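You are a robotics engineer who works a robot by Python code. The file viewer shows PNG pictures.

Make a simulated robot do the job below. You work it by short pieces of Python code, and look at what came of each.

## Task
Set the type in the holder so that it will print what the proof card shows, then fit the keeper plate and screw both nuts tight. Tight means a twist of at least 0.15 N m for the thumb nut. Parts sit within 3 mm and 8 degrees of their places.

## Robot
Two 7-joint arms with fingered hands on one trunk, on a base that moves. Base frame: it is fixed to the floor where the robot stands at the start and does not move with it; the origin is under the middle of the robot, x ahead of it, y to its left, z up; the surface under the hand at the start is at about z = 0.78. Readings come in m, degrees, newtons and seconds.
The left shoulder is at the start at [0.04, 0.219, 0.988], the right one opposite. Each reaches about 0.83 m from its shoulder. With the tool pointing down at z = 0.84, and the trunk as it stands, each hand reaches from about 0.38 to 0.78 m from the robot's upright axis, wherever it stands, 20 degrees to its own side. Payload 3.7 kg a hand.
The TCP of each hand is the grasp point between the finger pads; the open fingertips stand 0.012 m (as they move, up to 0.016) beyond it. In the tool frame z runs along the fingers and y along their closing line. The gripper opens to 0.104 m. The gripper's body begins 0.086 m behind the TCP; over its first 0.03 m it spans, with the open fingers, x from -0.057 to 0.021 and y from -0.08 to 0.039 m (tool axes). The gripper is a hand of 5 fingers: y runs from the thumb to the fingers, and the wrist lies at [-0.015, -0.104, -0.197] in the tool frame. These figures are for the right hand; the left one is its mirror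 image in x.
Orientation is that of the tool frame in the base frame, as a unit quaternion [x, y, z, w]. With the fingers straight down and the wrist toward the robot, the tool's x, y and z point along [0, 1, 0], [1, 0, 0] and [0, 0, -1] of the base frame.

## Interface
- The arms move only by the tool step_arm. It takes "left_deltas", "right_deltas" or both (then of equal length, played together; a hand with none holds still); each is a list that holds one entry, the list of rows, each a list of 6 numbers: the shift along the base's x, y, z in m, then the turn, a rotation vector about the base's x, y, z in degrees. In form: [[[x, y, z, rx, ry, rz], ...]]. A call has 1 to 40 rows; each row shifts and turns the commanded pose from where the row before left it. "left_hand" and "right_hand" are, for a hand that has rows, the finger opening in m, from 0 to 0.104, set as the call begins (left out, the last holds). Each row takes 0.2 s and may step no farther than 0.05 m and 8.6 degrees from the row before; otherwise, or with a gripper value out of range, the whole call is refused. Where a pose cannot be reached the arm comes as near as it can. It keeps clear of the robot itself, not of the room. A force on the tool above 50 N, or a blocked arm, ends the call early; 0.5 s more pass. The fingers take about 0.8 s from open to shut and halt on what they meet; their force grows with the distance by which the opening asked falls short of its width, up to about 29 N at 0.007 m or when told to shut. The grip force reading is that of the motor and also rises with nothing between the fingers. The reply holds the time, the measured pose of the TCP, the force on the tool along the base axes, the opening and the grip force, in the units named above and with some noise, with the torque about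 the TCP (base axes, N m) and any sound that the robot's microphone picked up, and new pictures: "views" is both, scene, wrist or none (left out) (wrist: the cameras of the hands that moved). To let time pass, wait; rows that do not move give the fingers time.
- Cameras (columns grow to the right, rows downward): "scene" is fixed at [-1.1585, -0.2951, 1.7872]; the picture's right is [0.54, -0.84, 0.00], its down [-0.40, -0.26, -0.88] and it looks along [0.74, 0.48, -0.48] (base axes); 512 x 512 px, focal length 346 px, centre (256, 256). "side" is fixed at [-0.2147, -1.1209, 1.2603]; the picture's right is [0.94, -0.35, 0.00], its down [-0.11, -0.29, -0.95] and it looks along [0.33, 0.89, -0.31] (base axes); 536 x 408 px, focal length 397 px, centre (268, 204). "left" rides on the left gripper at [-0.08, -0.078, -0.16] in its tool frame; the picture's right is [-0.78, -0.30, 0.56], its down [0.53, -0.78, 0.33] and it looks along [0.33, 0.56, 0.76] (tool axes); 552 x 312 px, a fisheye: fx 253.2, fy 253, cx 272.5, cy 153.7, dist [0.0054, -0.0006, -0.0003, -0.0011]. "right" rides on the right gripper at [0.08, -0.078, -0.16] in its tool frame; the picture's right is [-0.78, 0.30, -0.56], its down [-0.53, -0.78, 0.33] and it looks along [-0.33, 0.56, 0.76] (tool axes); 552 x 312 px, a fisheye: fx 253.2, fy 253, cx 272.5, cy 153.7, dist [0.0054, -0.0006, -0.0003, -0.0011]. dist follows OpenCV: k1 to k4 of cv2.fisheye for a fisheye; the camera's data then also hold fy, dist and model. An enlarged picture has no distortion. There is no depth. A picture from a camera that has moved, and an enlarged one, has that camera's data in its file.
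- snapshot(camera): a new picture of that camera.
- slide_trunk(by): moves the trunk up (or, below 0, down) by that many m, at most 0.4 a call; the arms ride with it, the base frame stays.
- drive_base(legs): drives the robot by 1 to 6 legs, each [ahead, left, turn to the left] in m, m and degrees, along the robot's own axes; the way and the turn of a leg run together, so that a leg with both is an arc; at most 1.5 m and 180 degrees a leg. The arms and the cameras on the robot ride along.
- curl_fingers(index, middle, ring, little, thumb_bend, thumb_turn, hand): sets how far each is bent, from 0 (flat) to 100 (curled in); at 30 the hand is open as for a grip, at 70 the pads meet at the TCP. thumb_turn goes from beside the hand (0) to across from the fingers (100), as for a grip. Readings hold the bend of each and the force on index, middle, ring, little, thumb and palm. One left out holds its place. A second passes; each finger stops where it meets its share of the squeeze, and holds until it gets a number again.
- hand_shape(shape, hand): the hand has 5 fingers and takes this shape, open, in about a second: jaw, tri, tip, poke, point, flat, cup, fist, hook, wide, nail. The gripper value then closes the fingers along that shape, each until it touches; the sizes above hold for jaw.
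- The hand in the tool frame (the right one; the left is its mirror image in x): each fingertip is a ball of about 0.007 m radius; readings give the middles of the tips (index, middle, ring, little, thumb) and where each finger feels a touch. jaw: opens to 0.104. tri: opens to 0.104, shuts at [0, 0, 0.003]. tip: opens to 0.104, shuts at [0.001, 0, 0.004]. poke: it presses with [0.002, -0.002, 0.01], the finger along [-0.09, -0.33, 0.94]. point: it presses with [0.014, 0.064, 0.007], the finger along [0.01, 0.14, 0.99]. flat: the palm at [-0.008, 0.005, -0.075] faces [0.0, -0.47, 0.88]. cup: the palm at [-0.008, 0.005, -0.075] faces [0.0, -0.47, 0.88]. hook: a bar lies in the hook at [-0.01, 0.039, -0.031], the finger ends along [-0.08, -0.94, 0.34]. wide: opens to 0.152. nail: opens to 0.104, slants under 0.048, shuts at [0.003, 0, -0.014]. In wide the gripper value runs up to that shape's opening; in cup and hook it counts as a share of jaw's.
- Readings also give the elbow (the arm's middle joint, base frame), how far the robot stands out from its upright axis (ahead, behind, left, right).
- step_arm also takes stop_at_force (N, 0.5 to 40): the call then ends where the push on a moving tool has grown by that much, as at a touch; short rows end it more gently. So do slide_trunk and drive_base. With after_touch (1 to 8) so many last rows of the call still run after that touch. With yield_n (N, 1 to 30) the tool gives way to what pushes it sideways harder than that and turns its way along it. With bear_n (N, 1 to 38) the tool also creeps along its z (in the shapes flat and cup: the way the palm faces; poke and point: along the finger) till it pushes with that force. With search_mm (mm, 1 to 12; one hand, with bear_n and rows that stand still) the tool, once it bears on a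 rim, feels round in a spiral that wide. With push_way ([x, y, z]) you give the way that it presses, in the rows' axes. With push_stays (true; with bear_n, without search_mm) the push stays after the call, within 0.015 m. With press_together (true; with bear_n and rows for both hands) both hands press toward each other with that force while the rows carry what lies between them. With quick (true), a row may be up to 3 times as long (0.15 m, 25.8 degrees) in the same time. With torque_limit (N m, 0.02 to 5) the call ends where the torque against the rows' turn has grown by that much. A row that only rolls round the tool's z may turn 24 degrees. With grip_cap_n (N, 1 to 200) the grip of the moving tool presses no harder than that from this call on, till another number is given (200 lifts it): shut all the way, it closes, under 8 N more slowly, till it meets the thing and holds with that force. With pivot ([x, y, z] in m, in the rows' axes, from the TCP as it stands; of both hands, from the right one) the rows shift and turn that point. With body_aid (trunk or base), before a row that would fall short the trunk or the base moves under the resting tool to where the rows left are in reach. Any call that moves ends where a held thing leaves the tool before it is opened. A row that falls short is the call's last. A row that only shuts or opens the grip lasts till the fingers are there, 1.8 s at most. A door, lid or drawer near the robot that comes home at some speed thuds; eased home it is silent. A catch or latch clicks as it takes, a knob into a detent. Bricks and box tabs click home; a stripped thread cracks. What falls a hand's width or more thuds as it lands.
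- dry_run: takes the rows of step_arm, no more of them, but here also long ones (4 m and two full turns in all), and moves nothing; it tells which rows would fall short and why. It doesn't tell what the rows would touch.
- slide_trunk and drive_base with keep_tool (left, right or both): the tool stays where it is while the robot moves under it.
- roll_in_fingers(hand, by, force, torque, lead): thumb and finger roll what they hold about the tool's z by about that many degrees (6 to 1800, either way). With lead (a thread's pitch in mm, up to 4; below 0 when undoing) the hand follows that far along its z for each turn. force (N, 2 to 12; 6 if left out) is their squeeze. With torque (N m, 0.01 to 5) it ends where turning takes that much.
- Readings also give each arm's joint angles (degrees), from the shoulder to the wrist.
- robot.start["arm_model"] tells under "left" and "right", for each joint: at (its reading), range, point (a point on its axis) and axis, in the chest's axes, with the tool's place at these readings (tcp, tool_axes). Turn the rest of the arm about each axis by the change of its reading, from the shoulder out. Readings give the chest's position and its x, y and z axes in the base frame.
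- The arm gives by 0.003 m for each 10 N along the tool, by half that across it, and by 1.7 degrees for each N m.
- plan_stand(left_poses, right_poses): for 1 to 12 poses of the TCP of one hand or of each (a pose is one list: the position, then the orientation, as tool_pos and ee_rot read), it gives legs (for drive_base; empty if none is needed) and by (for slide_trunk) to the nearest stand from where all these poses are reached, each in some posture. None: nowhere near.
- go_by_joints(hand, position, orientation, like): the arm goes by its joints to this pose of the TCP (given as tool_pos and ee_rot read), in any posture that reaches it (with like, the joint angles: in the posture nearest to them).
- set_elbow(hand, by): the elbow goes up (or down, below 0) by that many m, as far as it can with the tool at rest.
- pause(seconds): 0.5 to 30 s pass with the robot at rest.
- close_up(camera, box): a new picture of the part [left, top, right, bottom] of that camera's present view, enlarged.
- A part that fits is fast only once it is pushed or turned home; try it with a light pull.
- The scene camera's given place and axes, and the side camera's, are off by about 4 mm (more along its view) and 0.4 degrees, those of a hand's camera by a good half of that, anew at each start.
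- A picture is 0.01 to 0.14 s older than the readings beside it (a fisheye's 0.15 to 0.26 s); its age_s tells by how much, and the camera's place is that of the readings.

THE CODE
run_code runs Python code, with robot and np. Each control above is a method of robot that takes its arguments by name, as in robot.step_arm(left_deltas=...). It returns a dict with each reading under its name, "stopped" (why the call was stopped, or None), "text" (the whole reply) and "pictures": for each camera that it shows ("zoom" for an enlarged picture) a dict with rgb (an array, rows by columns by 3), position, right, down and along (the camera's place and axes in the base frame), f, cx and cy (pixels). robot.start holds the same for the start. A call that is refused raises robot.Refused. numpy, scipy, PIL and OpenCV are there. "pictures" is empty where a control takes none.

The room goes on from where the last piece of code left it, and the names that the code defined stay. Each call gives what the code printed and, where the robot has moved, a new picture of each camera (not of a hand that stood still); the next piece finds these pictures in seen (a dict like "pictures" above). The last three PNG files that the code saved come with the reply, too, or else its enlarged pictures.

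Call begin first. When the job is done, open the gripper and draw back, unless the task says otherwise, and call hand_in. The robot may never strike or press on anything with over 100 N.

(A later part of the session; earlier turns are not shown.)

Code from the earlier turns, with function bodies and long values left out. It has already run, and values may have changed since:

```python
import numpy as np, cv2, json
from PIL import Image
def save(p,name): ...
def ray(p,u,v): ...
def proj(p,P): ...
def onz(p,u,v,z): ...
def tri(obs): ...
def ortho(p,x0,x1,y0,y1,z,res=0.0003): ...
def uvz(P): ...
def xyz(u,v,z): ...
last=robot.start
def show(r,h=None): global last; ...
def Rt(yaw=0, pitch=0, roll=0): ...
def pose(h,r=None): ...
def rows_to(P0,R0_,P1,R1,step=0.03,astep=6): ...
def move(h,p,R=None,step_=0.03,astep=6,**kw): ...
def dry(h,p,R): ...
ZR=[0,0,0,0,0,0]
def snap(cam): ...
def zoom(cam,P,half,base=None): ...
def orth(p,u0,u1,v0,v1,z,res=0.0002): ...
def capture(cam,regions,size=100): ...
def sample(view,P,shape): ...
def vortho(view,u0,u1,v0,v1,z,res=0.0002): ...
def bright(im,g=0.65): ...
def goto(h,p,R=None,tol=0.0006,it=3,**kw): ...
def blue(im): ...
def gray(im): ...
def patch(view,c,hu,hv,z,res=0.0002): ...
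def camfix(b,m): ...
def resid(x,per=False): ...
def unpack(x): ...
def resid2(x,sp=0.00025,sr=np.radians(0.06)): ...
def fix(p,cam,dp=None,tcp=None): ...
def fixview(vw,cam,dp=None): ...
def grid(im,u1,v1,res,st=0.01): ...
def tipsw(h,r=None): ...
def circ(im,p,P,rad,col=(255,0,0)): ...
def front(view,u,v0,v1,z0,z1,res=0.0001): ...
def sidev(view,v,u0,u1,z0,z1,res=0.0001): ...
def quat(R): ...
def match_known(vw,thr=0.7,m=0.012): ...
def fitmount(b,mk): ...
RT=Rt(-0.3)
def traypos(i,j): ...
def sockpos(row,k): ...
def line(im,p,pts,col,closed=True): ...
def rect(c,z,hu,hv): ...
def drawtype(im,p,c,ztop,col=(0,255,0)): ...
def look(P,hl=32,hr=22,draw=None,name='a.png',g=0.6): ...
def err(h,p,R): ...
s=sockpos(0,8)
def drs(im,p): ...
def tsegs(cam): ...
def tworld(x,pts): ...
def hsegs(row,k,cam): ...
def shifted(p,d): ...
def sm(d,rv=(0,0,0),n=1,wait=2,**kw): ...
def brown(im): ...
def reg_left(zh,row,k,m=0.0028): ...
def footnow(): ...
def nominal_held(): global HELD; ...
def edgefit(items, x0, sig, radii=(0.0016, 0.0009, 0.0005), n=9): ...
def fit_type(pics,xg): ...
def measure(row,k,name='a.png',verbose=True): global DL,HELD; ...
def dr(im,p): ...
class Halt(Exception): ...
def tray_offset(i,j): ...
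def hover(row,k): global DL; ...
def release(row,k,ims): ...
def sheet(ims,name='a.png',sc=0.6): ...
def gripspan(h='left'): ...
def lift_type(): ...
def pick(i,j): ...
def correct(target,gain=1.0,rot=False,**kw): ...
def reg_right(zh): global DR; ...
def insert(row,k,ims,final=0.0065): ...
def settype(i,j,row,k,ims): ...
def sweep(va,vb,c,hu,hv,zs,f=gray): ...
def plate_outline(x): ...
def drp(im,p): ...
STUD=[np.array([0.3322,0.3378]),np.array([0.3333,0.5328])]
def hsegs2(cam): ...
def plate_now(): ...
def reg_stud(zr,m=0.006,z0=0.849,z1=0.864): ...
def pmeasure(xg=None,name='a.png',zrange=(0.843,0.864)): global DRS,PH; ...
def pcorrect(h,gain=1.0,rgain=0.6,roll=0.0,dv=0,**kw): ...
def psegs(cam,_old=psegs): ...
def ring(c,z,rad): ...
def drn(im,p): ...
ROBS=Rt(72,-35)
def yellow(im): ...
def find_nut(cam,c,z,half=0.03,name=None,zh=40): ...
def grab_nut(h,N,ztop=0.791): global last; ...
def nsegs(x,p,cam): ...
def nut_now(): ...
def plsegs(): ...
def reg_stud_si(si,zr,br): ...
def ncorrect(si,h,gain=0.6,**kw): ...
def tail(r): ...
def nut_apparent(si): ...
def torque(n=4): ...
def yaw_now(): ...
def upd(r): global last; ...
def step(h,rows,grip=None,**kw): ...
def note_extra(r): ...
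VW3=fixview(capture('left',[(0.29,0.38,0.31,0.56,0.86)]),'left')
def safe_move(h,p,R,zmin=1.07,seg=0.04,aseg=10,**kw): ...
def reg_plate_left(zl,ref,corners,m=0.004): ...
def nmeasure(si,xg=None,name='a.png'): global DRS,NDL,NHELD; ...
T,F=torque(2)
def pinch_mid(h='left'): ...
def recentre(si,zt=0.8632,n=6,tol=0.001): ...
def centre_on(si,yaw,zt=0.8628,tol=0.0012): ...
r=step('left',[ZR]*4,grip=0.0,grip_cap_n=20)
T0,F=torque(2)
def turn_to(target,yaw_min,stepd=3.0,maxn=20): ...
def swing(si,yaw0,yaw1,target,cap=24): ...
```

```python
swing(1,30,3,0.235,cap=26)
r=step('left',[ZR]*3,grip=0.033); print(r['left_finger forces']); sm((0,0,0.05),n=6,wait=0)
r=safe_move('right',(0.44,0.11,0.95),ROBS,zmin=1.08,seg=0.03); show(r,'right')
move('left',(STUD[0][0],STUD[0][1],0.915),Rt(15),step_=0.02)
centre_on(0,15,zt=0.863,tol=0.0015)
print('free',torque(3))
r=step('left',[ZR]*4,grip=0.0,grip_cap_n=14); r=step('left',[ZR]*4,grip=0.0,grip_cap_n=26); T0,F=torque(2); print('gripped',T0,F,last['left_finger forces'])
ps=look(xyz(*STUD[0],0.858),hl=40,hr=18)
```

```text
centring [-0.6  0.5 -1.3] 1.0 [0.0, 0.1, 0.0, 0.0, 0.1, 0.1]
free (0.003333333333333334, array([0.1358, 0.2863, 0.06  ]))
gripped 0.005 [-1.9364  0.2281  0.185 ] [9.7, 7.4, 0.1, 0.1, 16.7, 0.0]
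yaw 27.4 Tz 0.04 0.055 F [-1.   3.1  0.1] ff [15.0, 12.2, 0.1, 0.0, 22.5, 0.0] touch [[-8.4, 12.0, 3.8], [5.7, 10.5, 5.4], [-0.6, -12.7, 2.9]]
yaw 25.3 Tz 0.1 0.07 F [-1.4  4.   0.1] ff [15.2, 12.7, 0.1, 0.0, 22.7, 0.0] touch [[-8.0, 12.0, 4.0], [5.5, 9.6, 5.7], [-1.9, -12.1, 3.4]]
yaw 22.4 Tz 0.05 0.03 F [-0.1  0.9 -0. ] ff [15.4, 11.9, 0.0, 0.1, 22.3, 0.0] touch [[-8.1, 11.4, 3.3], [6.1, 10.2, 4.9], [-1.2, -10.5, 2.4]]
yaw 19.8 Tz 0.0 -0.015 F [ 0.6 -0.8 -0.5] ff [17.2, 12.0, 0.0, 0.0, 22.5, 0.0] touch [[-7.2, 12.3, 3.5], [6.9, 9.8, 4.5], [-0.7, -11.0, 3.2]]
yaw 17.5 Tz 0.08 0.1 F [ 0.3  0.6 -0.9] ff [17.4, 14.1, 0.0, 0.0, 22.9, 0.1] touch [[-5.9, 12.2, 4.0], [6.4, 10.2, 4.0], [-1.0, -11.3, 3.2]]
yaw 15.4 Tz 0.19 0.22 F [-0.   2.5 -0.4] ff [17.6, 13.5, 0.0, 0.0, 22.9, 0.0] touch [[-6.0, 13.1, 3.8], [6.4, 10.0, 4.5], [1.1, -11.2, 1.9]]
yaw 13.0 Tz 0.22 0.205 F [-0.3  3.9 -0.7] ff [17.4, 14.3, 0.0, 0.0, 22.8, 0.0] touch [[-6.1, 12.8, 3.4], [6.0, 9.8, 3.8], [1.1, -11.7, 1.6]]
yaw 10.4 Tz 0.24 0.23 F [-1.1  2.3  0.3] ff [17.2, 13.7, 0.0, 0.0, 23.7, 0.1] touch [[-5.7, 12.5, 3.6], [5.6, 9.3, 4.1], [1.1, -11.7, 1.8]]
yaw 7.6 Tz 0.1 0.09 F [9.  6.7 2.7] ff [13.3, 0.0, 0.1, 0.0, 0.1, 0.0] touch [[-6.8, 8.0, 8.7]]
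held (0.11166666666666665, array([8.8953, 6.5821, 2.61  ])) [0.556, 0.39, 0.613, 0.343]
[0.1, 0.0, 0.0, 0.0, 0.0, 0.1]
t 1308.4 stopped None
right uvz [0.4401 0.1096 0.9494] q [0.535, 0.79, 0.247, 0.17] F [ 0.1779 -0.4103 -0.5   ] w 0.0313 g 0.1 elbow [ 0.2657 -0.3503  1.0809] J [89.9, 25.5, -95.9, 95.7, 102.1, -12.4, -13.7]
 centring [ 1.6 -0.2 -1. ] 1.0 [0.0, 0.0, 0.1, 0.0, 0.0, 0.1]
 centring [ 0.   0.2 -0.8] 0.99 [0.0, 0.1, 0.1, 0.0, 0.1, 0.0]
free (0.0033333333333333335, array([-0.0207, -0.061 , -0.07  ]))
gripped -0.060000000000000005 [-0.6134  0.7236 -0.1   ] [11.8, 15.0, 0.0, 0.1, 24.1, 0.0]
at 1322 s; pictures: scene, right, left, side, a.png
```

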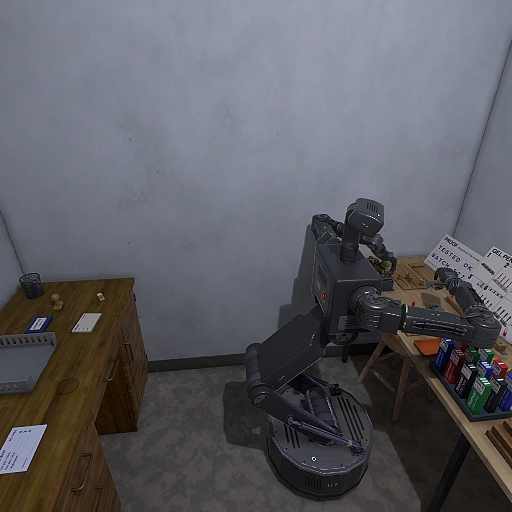

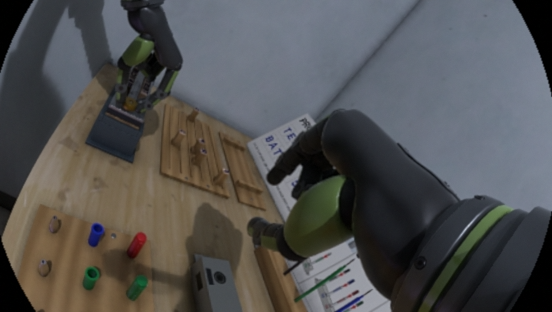

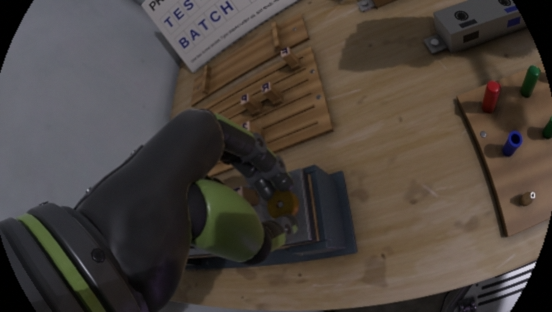

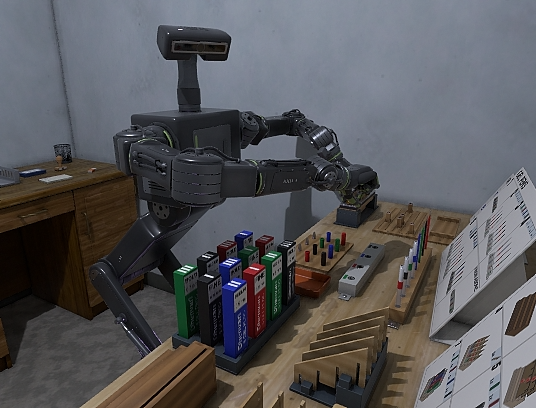

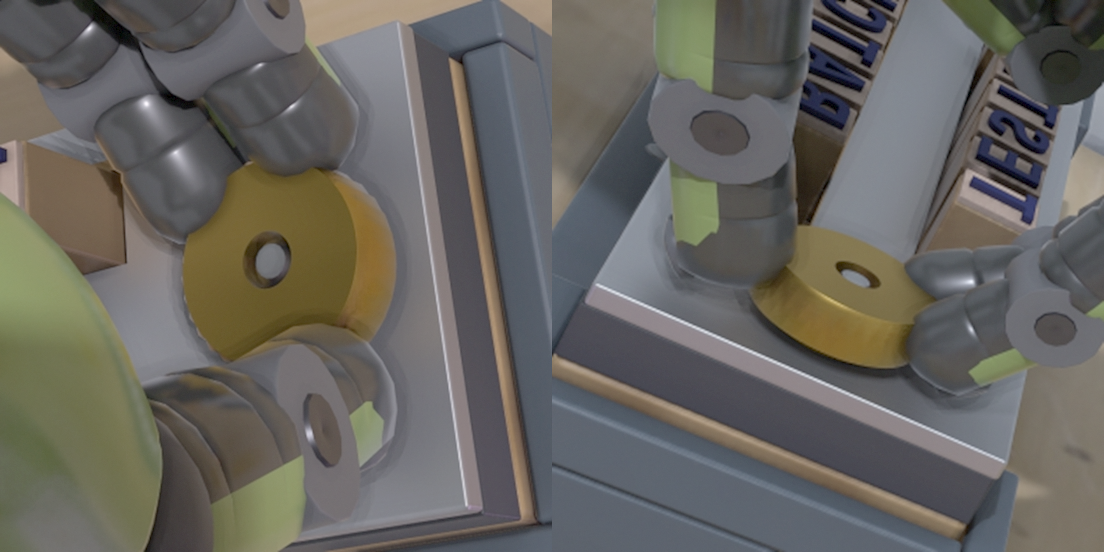

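```python
print(torque(4))
print(yaw_now())
```

```text
(-0.06, array([-0.535 ,  0.3347,  0.1375]))
15.026117354503445
at 1324 s; pictures: scene, side
```

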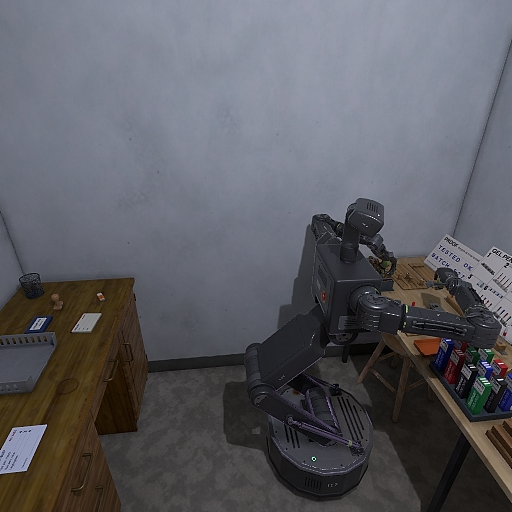

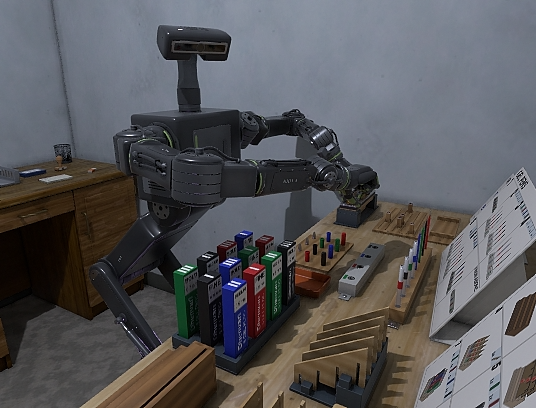

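```python
log=turn_to(0.2,-15,stepd=2.5)
print('held',torque(6),last['left_finger forces'])
ps=look((STUD[0][0],STUD[0][1],0.862))
```

```text
yaw 12.1 Tz -0.08 -0.035 F [0.1 0.8 0.9] ff [9.7, 10.2, 0.0, 0.1, 19.2, 0.0] touch [[-6.0, 11.2, 4.1], [7.6, 11.2, 3.3], [-1.4, -11.6, 2.9]]
yaw 9.6 Tz 0.02 0.075 F [-1.7  1.4  0.9] ff [10.1, 13.1, 0.0, 0.1, 23.4, 0.0] touch [[-8.6, 9.4, 2.5], [7.7, 9.4, 4.1], [-0.3, -12.8, 3.4]]
yaw 7.6 Tz 0.07 0.095 F [0.1 1.2 1. ] ff [12.0, 13.7, 0.0, 0.1, 23.3, 0.0] touch [[-7.9, 9.6, 3.2], [7.1, 10.3, 3.6], [-0.5, -12.8, 3.5]]
yaw 4.9 Tz -0.02 0.075 F [-0.5 -0.4  0.1] ff [14.0, 15.0, 0.0, 0.0, 24.9, 0.0] touch [[-6.1, 11.0, 2.7], [7.5, 11.4, 3.7], [-0.5, -12.2, 1.8]]
yaw 2.6 Tz 0.13 0.145 F [-3.  -0.2  0.2] ff [13.5, 15.4, 0.0, 0.0, 26.7, 0.0] touch [[-6.3, 10.4, 3.0], [6.8, 10.0, 3.9], [0.1, -12.2, 2.9]]
yaw 0.3 Tz 0.17 0.21 F [-0.7 -0.6  0.1] ff [12.9, 16.3, 0.0, 0.0, 25.0, 0.0] touch [[-6.3, 10.1, 3.3], [7.2, 11.3, 3.7], [0.8, -11.7, 2.6]]
held (0.205, array([-0.6106, -1.4719,  0.0133])) [13.4, 17.6, 0.0, 0.0, 25.5, 0.0]
Traceback (most recent call last):
  File "code97", line 3, in <module>
    ps=look((STUD[0][0],STUD[0][1],0.862))
  File "code21", line 23, in look
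    b=fix(snap(cam),cam); z=fix(zoom(cam,P,h,b),cam); im=bright(z['rgb'],g).copy()
                                ~~~~^^^^^^^^^^^
  File "code8", line 10, in zoom
    return robot.close_up(camera=cam,box=box)['pictures']['zoom']
           ~~~~~~~~~~~~~~^^^^^^^^^^^^^^^^^^^^
Refused: 496 is not a number from 0 to 312
at 1338 s; pictures: scene, left, side
```

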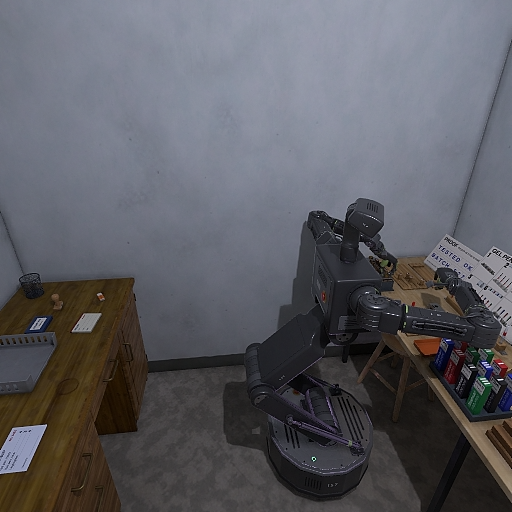

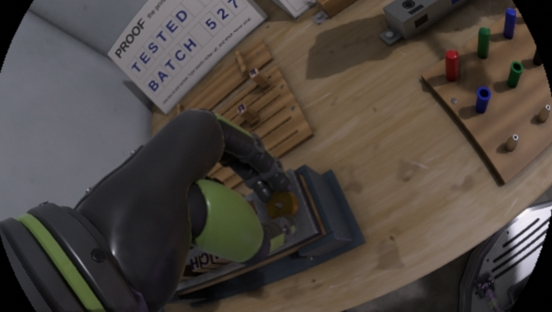

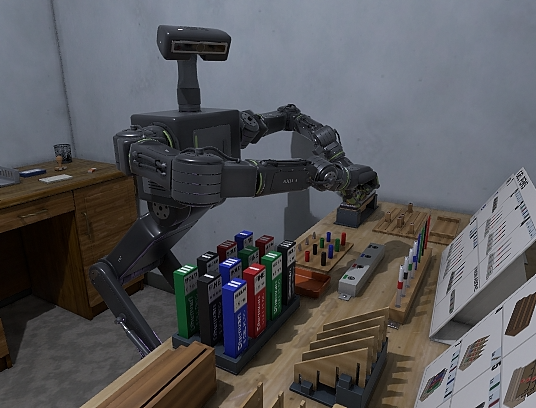

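```python
r=step('left',[ZR]*4,grip=0.033); print(torque(2), last['left_finger forces'])
sm((0,0,0.05),n=6)
move('left',(0.40,0.49,0.95),RT)
upd(robot.pause(seconds=0.6))
print(last['stands out'])
VW=fixview(capture('left',[(0.29,0.38,0.31,0.56,0.86)]),'left')
o=vortho(VW,0.29,0.375,0.30,0.57,0.8695)
o3=vortho(VW3,0.29,0.375,0.30,0.57,0.8695)
print(type(o), getattr(o,'shape',None))
```

```text
(0.025, array([-0.0387, -0.085 , -0.205 ])) [0.0, 0.0, 0.1, 0.0, 0.0, 0.0]
[0.548, 0.388, 0.593, 0.4]
<class 'numpy.ndarray'> (425, 1350, 3)
at 1344 s; pictures: scene, left, side, 2480_zoom.png, 2481_zoom.png, 2482_zoom.png
```

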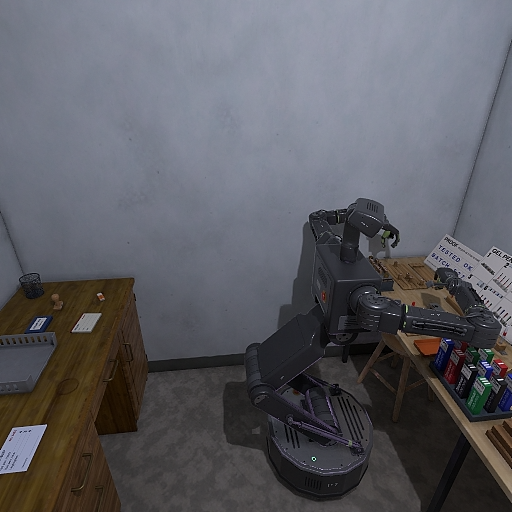

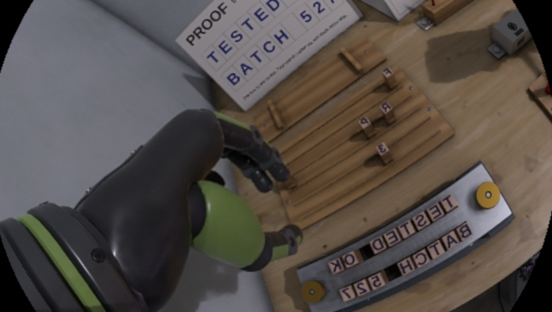

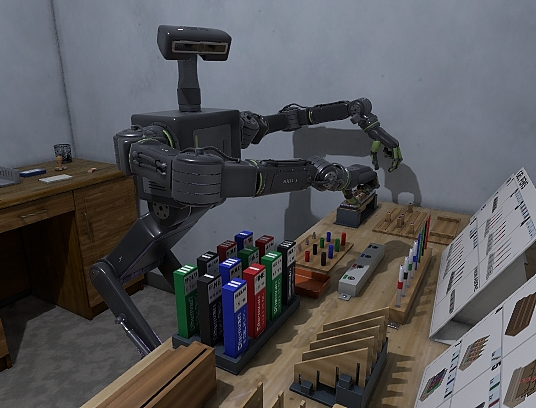

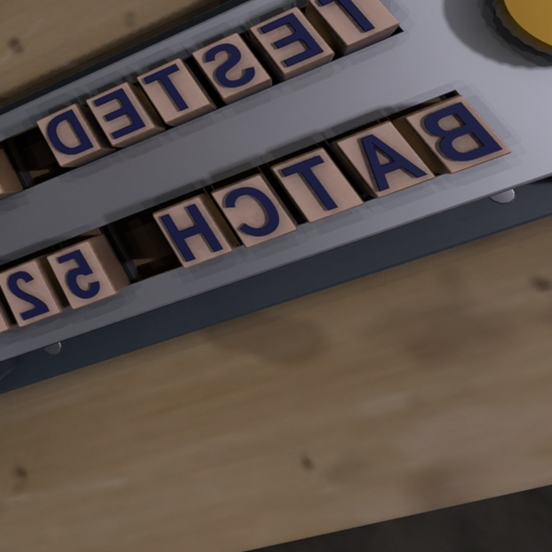

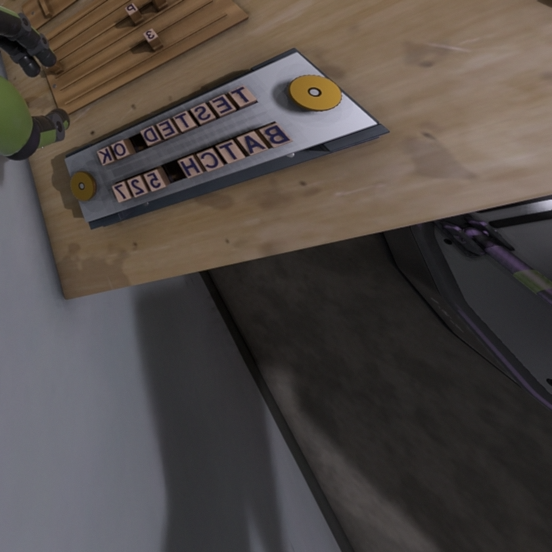

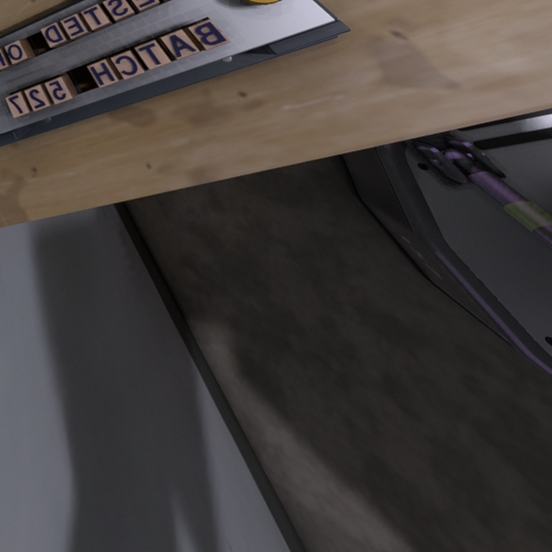

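```python
im=np.vstack([bright(o,0.7),bright(o3,0.7),bright(o,0.7)[:,::-1]])
Image.fromarray(im.astype(np.uint8)).save('final_cmp.png')
z=robot.close_up(camera='left',box=[160,0,380,130])['pictures']['zoom']
Image.fromarray(z['rgb']).save('proof.png')
z=robot.close_up(camera='left',box=[240,20,470,240])['pictures']['zoom']
Image.fromarray(bright(z['rgb'],0.7)).save('tray.png')
```

```text
at 1344 s; pictures: final_cmp.png, proof.png, tray.png
```

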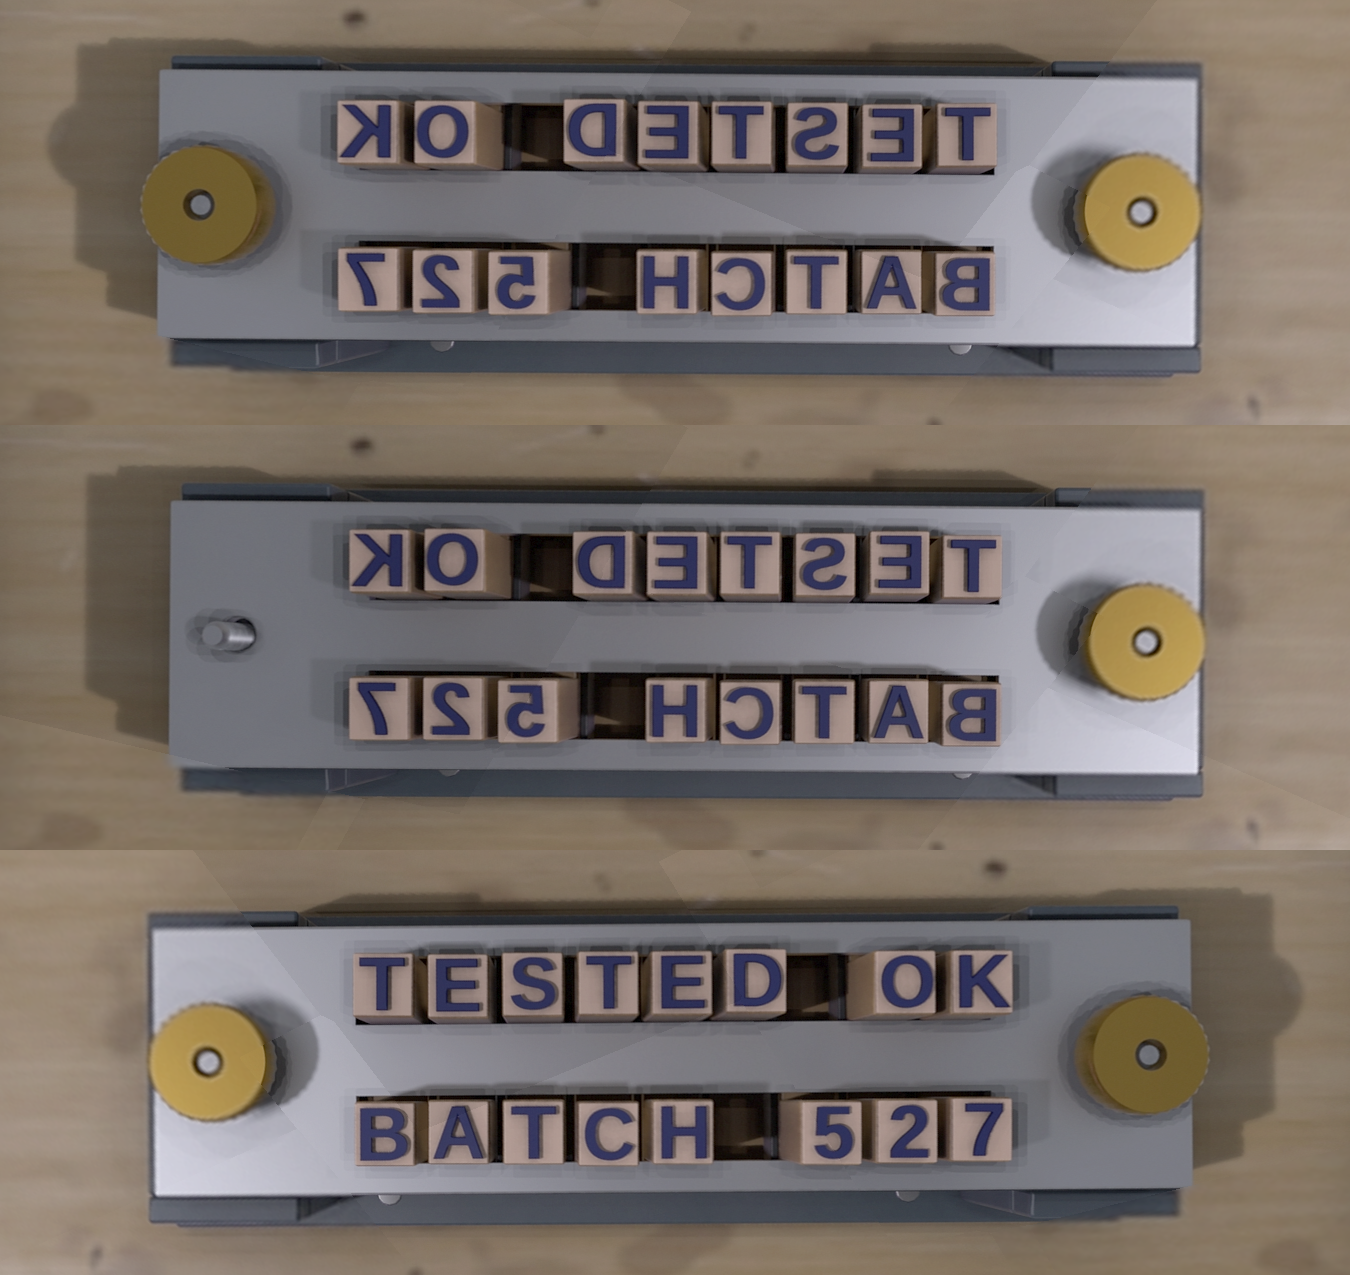

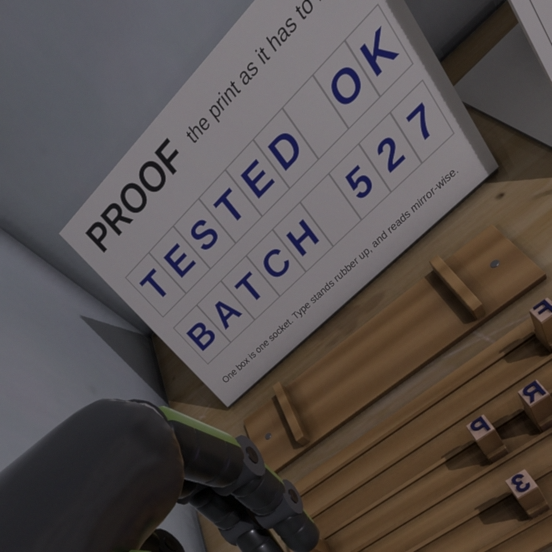

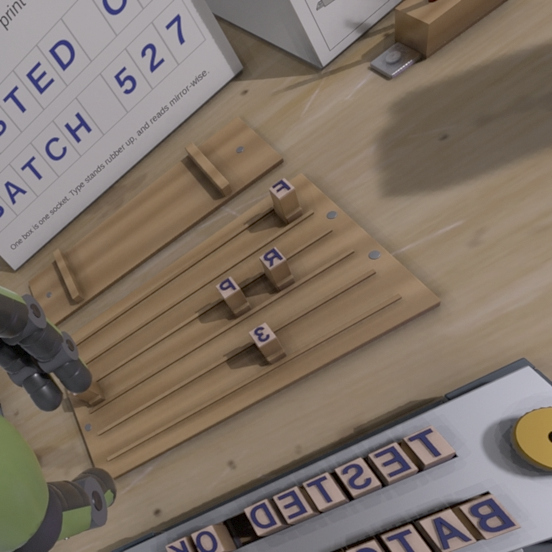

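```python
ims=[]
b=fix(snap('right'),'right')
for si,h in ((0,28),(1,24)):
    z=fix(zoom('right',xyz(np.array([STUD[si][0],STUD[si][1],0.858])),h,b),'right'); ims.append(bright(z['rgb'],0.6))
Image.fromarray(np.hstack(ims)).save('a.png')
s=o[85:190,690:1010][:,::-1]
Image.fromarray(bright(s,0.7)).resize((1280,420),Image.LANCZOS).save('s.png')
```

```text
Traceback (most recent call last):
  File "code100", line 4, in <module>
    z=fix(zoom('right',xyz(np.array([STUD[si][0],STUD[si][1],0.858])),h,b),'right'); ims.append(bright(z['rgb'],0.6))
                       ~~~^^^^^^^^^^^^^^^^^^^^^^^^^^^^^^^^^^^^^^^^^^^
TypeError: xyz() missing 2 required positional arguments: 'v' and 'z'
at 1344 s; pictures: none, as the robot has not moved
```

```python
ims=[]
b=fix(snap('right'),'right')
for si,h in ((0,28),(1,24)):
    z=fix(zoom('right',xyz(STUD[si][0],STUD[si][1],0.858),h,b),'right'); ims.append(bright(z['rgb'],0.6))
Image.fromarray(np.hstack(ims)).save('a.png')
s=o[85:190,690:1010][:,::-1]
Image.fromarray(np.ascontiguousarray(bright(s,0.7))).resize((1280,420),Image.LANCZOS).save('s.png')
Image.fromarray(bright(b['rgb'],0.7)).save('r.png')
```

```text
at 1344 s; pictures: a.png, s.png, r.png
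```

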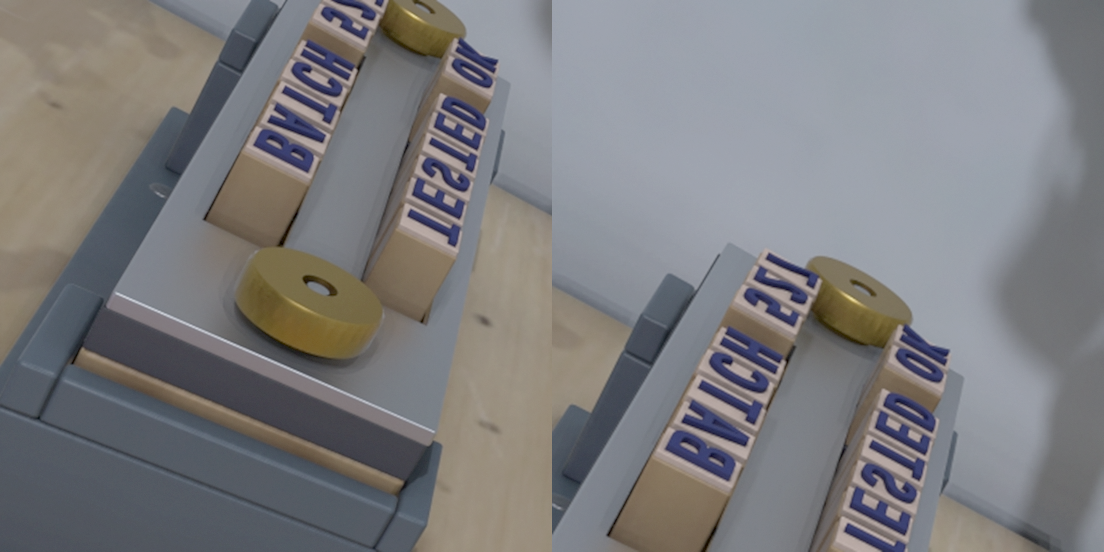

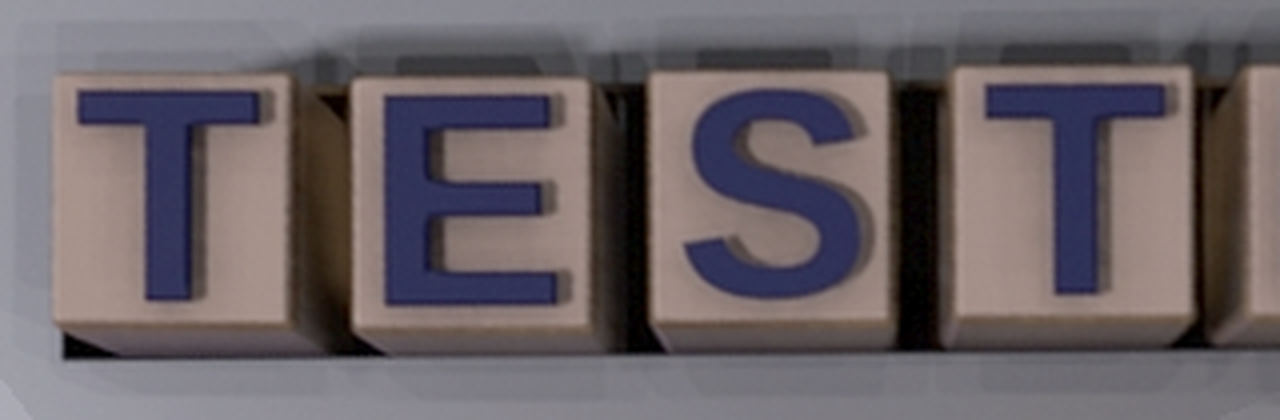

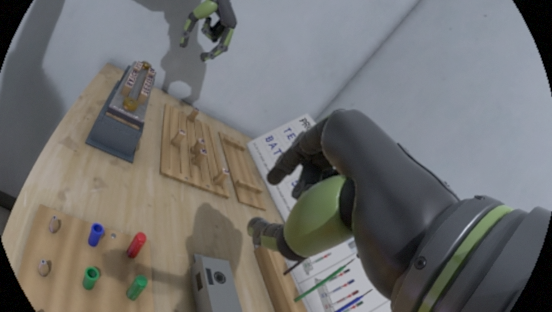

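```python
r=safe_move('right',(0.44,0.0,1.06),ROBS,zmin=1.08)
r=step('right',[ZR]*4,grip=0.09)
r=move('left',(0.40,0.45,1.04),RT)
r=move('left',(0.40,0.33,1.06),RT)
r=step('left',[ZR]*4,grip=0.09)
r=upd(robot.pause(seconds=1.0))
for h in ('left','right'):
    print(h,np.round(uvz(pose(h)[0]),3),r[h+'_mean force'])
print(r['text'][:1500])
```

```text
left [0.397 0.329 1.06 ] [-0.01, -0.36, -0.12]
right [0.437 0.002 1.061] [0.1, 0.3, -0.05]
t: 1354.6
left_tool_pos: [0.5078, -0.0927, 1.0601]
left_ee_rot: [0.94, 0.342, -0.003, 0.001]
left_contact_force: [0.0, -0.2, -0.1]
left_mean force: [-0.01, -0.36, -0.12]
left_torque: [0.01, 0.0, -0.02]
left_gripper_width: 0.089
left_grasp_force: 0.0
left_shape: tri
left_bend: [36.0, 35.0, 95.0, 96.0, 37.0, 98.0]
left_finger forces: [0.1, 0.1, 0.0, 0.1, 0.0, 0.0]
left_fingertips: [[-0.009, 0.0519, 0.0043], [0.0094, 0.0519, 0.0035], [0.0254, -0.0068, -0.0549], [0.0366, -0.0078, -0.062], [0.0009, -0.0532, 0.0034]]
left_joint angles: [76.8, 66.1, -36.3, 111.4, 74.5, -102.3, 35.9]
left_elbow: [0.4642, 0.2173, 1.068]
right_tool_pos: [0.2825, -0.334, 1.0607]
right_ee_rot: [0.533, 0.791, 0.25, 0.165]
right_contact_force: [0.2, 0.2, -0.1]
right_mean force: [0.1, 0.3, -0.05]
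right_torque: [-0.01, 0.01, 0.03]
right_gripper_width: 0.0898
right_grasp_force: 0.1
right_shape: tip
right_bend: [35.0, 93.0, 95.0, 96.0, 35.0, 98.0]
right_finger forces: [0.0, 0.0, 0.0, 0.1, 0.1, 0.0]
right_fingertips: [[-0.0003, 0.0513, 0.0039], [-0.0085, -0.0039, -0.0473], [-0.026, -0.0068, -0.0549], [-0.0371, -0.0082, -0.062], [-0.0003, -0.052, 0.0036]]
right_joint angles: [92.5, 41.2, -78.1, 99.6, 119.3, -34.3, -25.5]
right_elbow: [-0.1804, -0.4416, 1.0971]
trunk travel left (down, up): [-0.322, 0.149]
robot x, y, heading: [-0.038, 0.0437, -51.3]
stands out: [0.55, 0.389, 0.582, 0.483]
chest position: [-0.0388, 0.0428, 1.082]
chest axes: [[0.6246, -0.781, -0.0017], [0.781, 0.6246, -0.0009], [0.0017, -0.0008,
at 1355 s; pictures: scene, right, left, side
```

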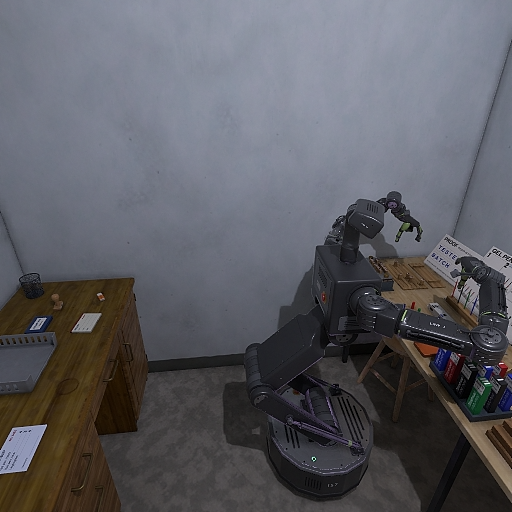

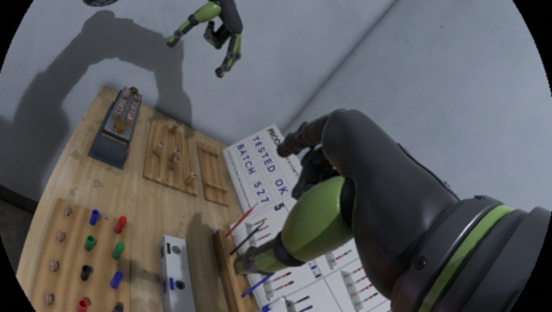

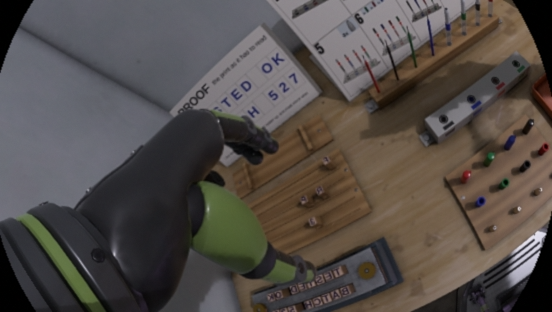

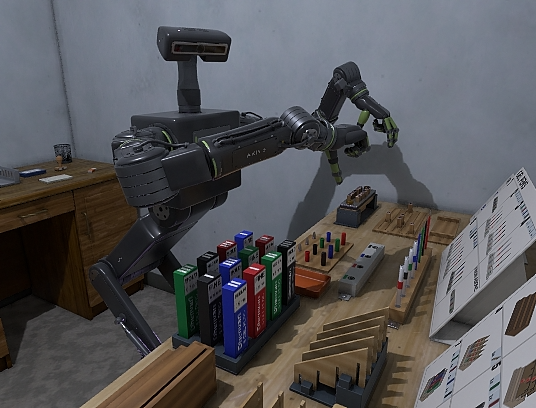

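```python
P0=robot.start['pictures']; print(list(P0))
rows=[]
for cam in ('side','scene'):
    if cam in P0:
        a=P0[cam]['rgb']; b=seen[cam]['rgb']
        im=np.hstack([bright(a,0.75),bright(b,0.75)])
        Image.fromarray(im).resize((int(im.shape[1]*1.5),int(im.shape[0]*1.5)),Image.LANCZOS).save(f'cmp_{cam}.png')
```

```text
['scene', 'right', 'left', 'side']
at 1355 s; pictures: cmp_side.png, cmp_scene.png
```

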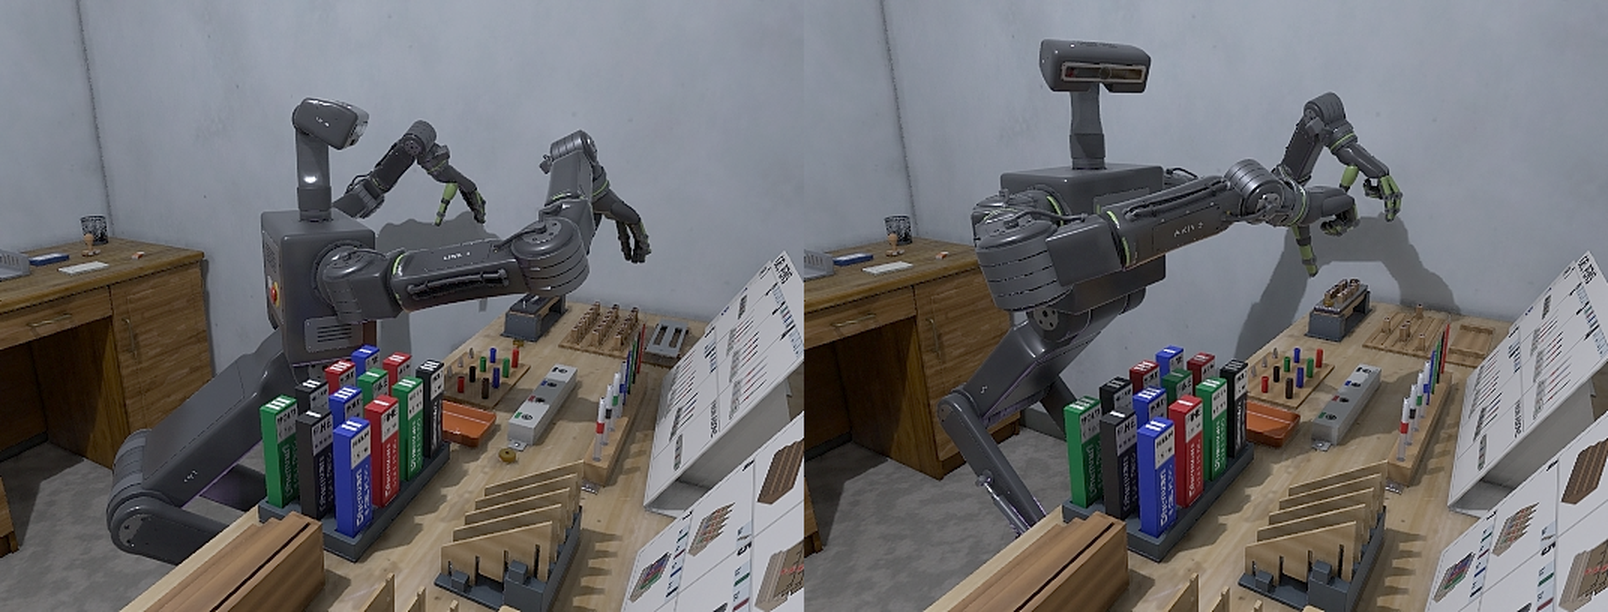

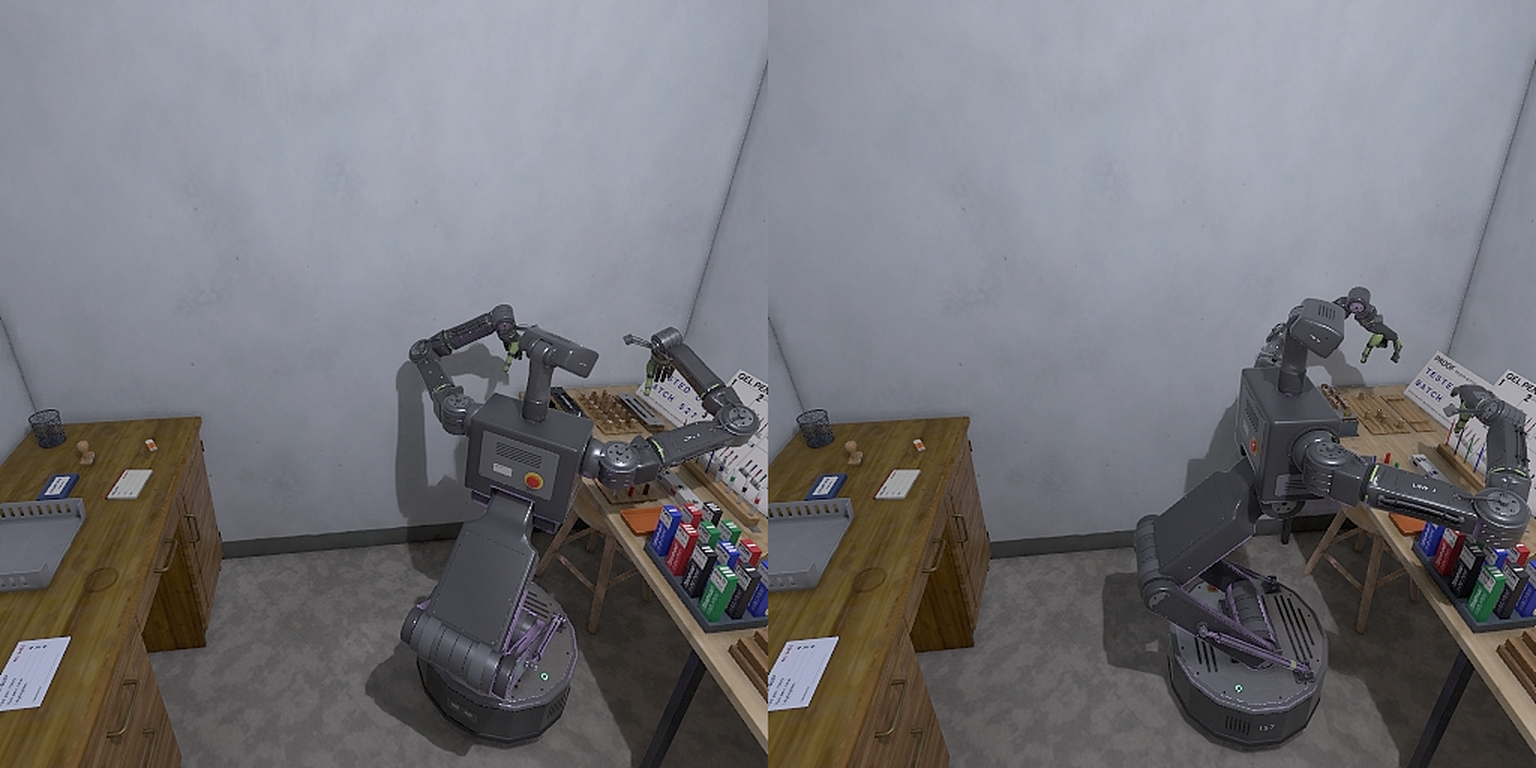

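Request:
hand_in()

```text
Handed in.
```

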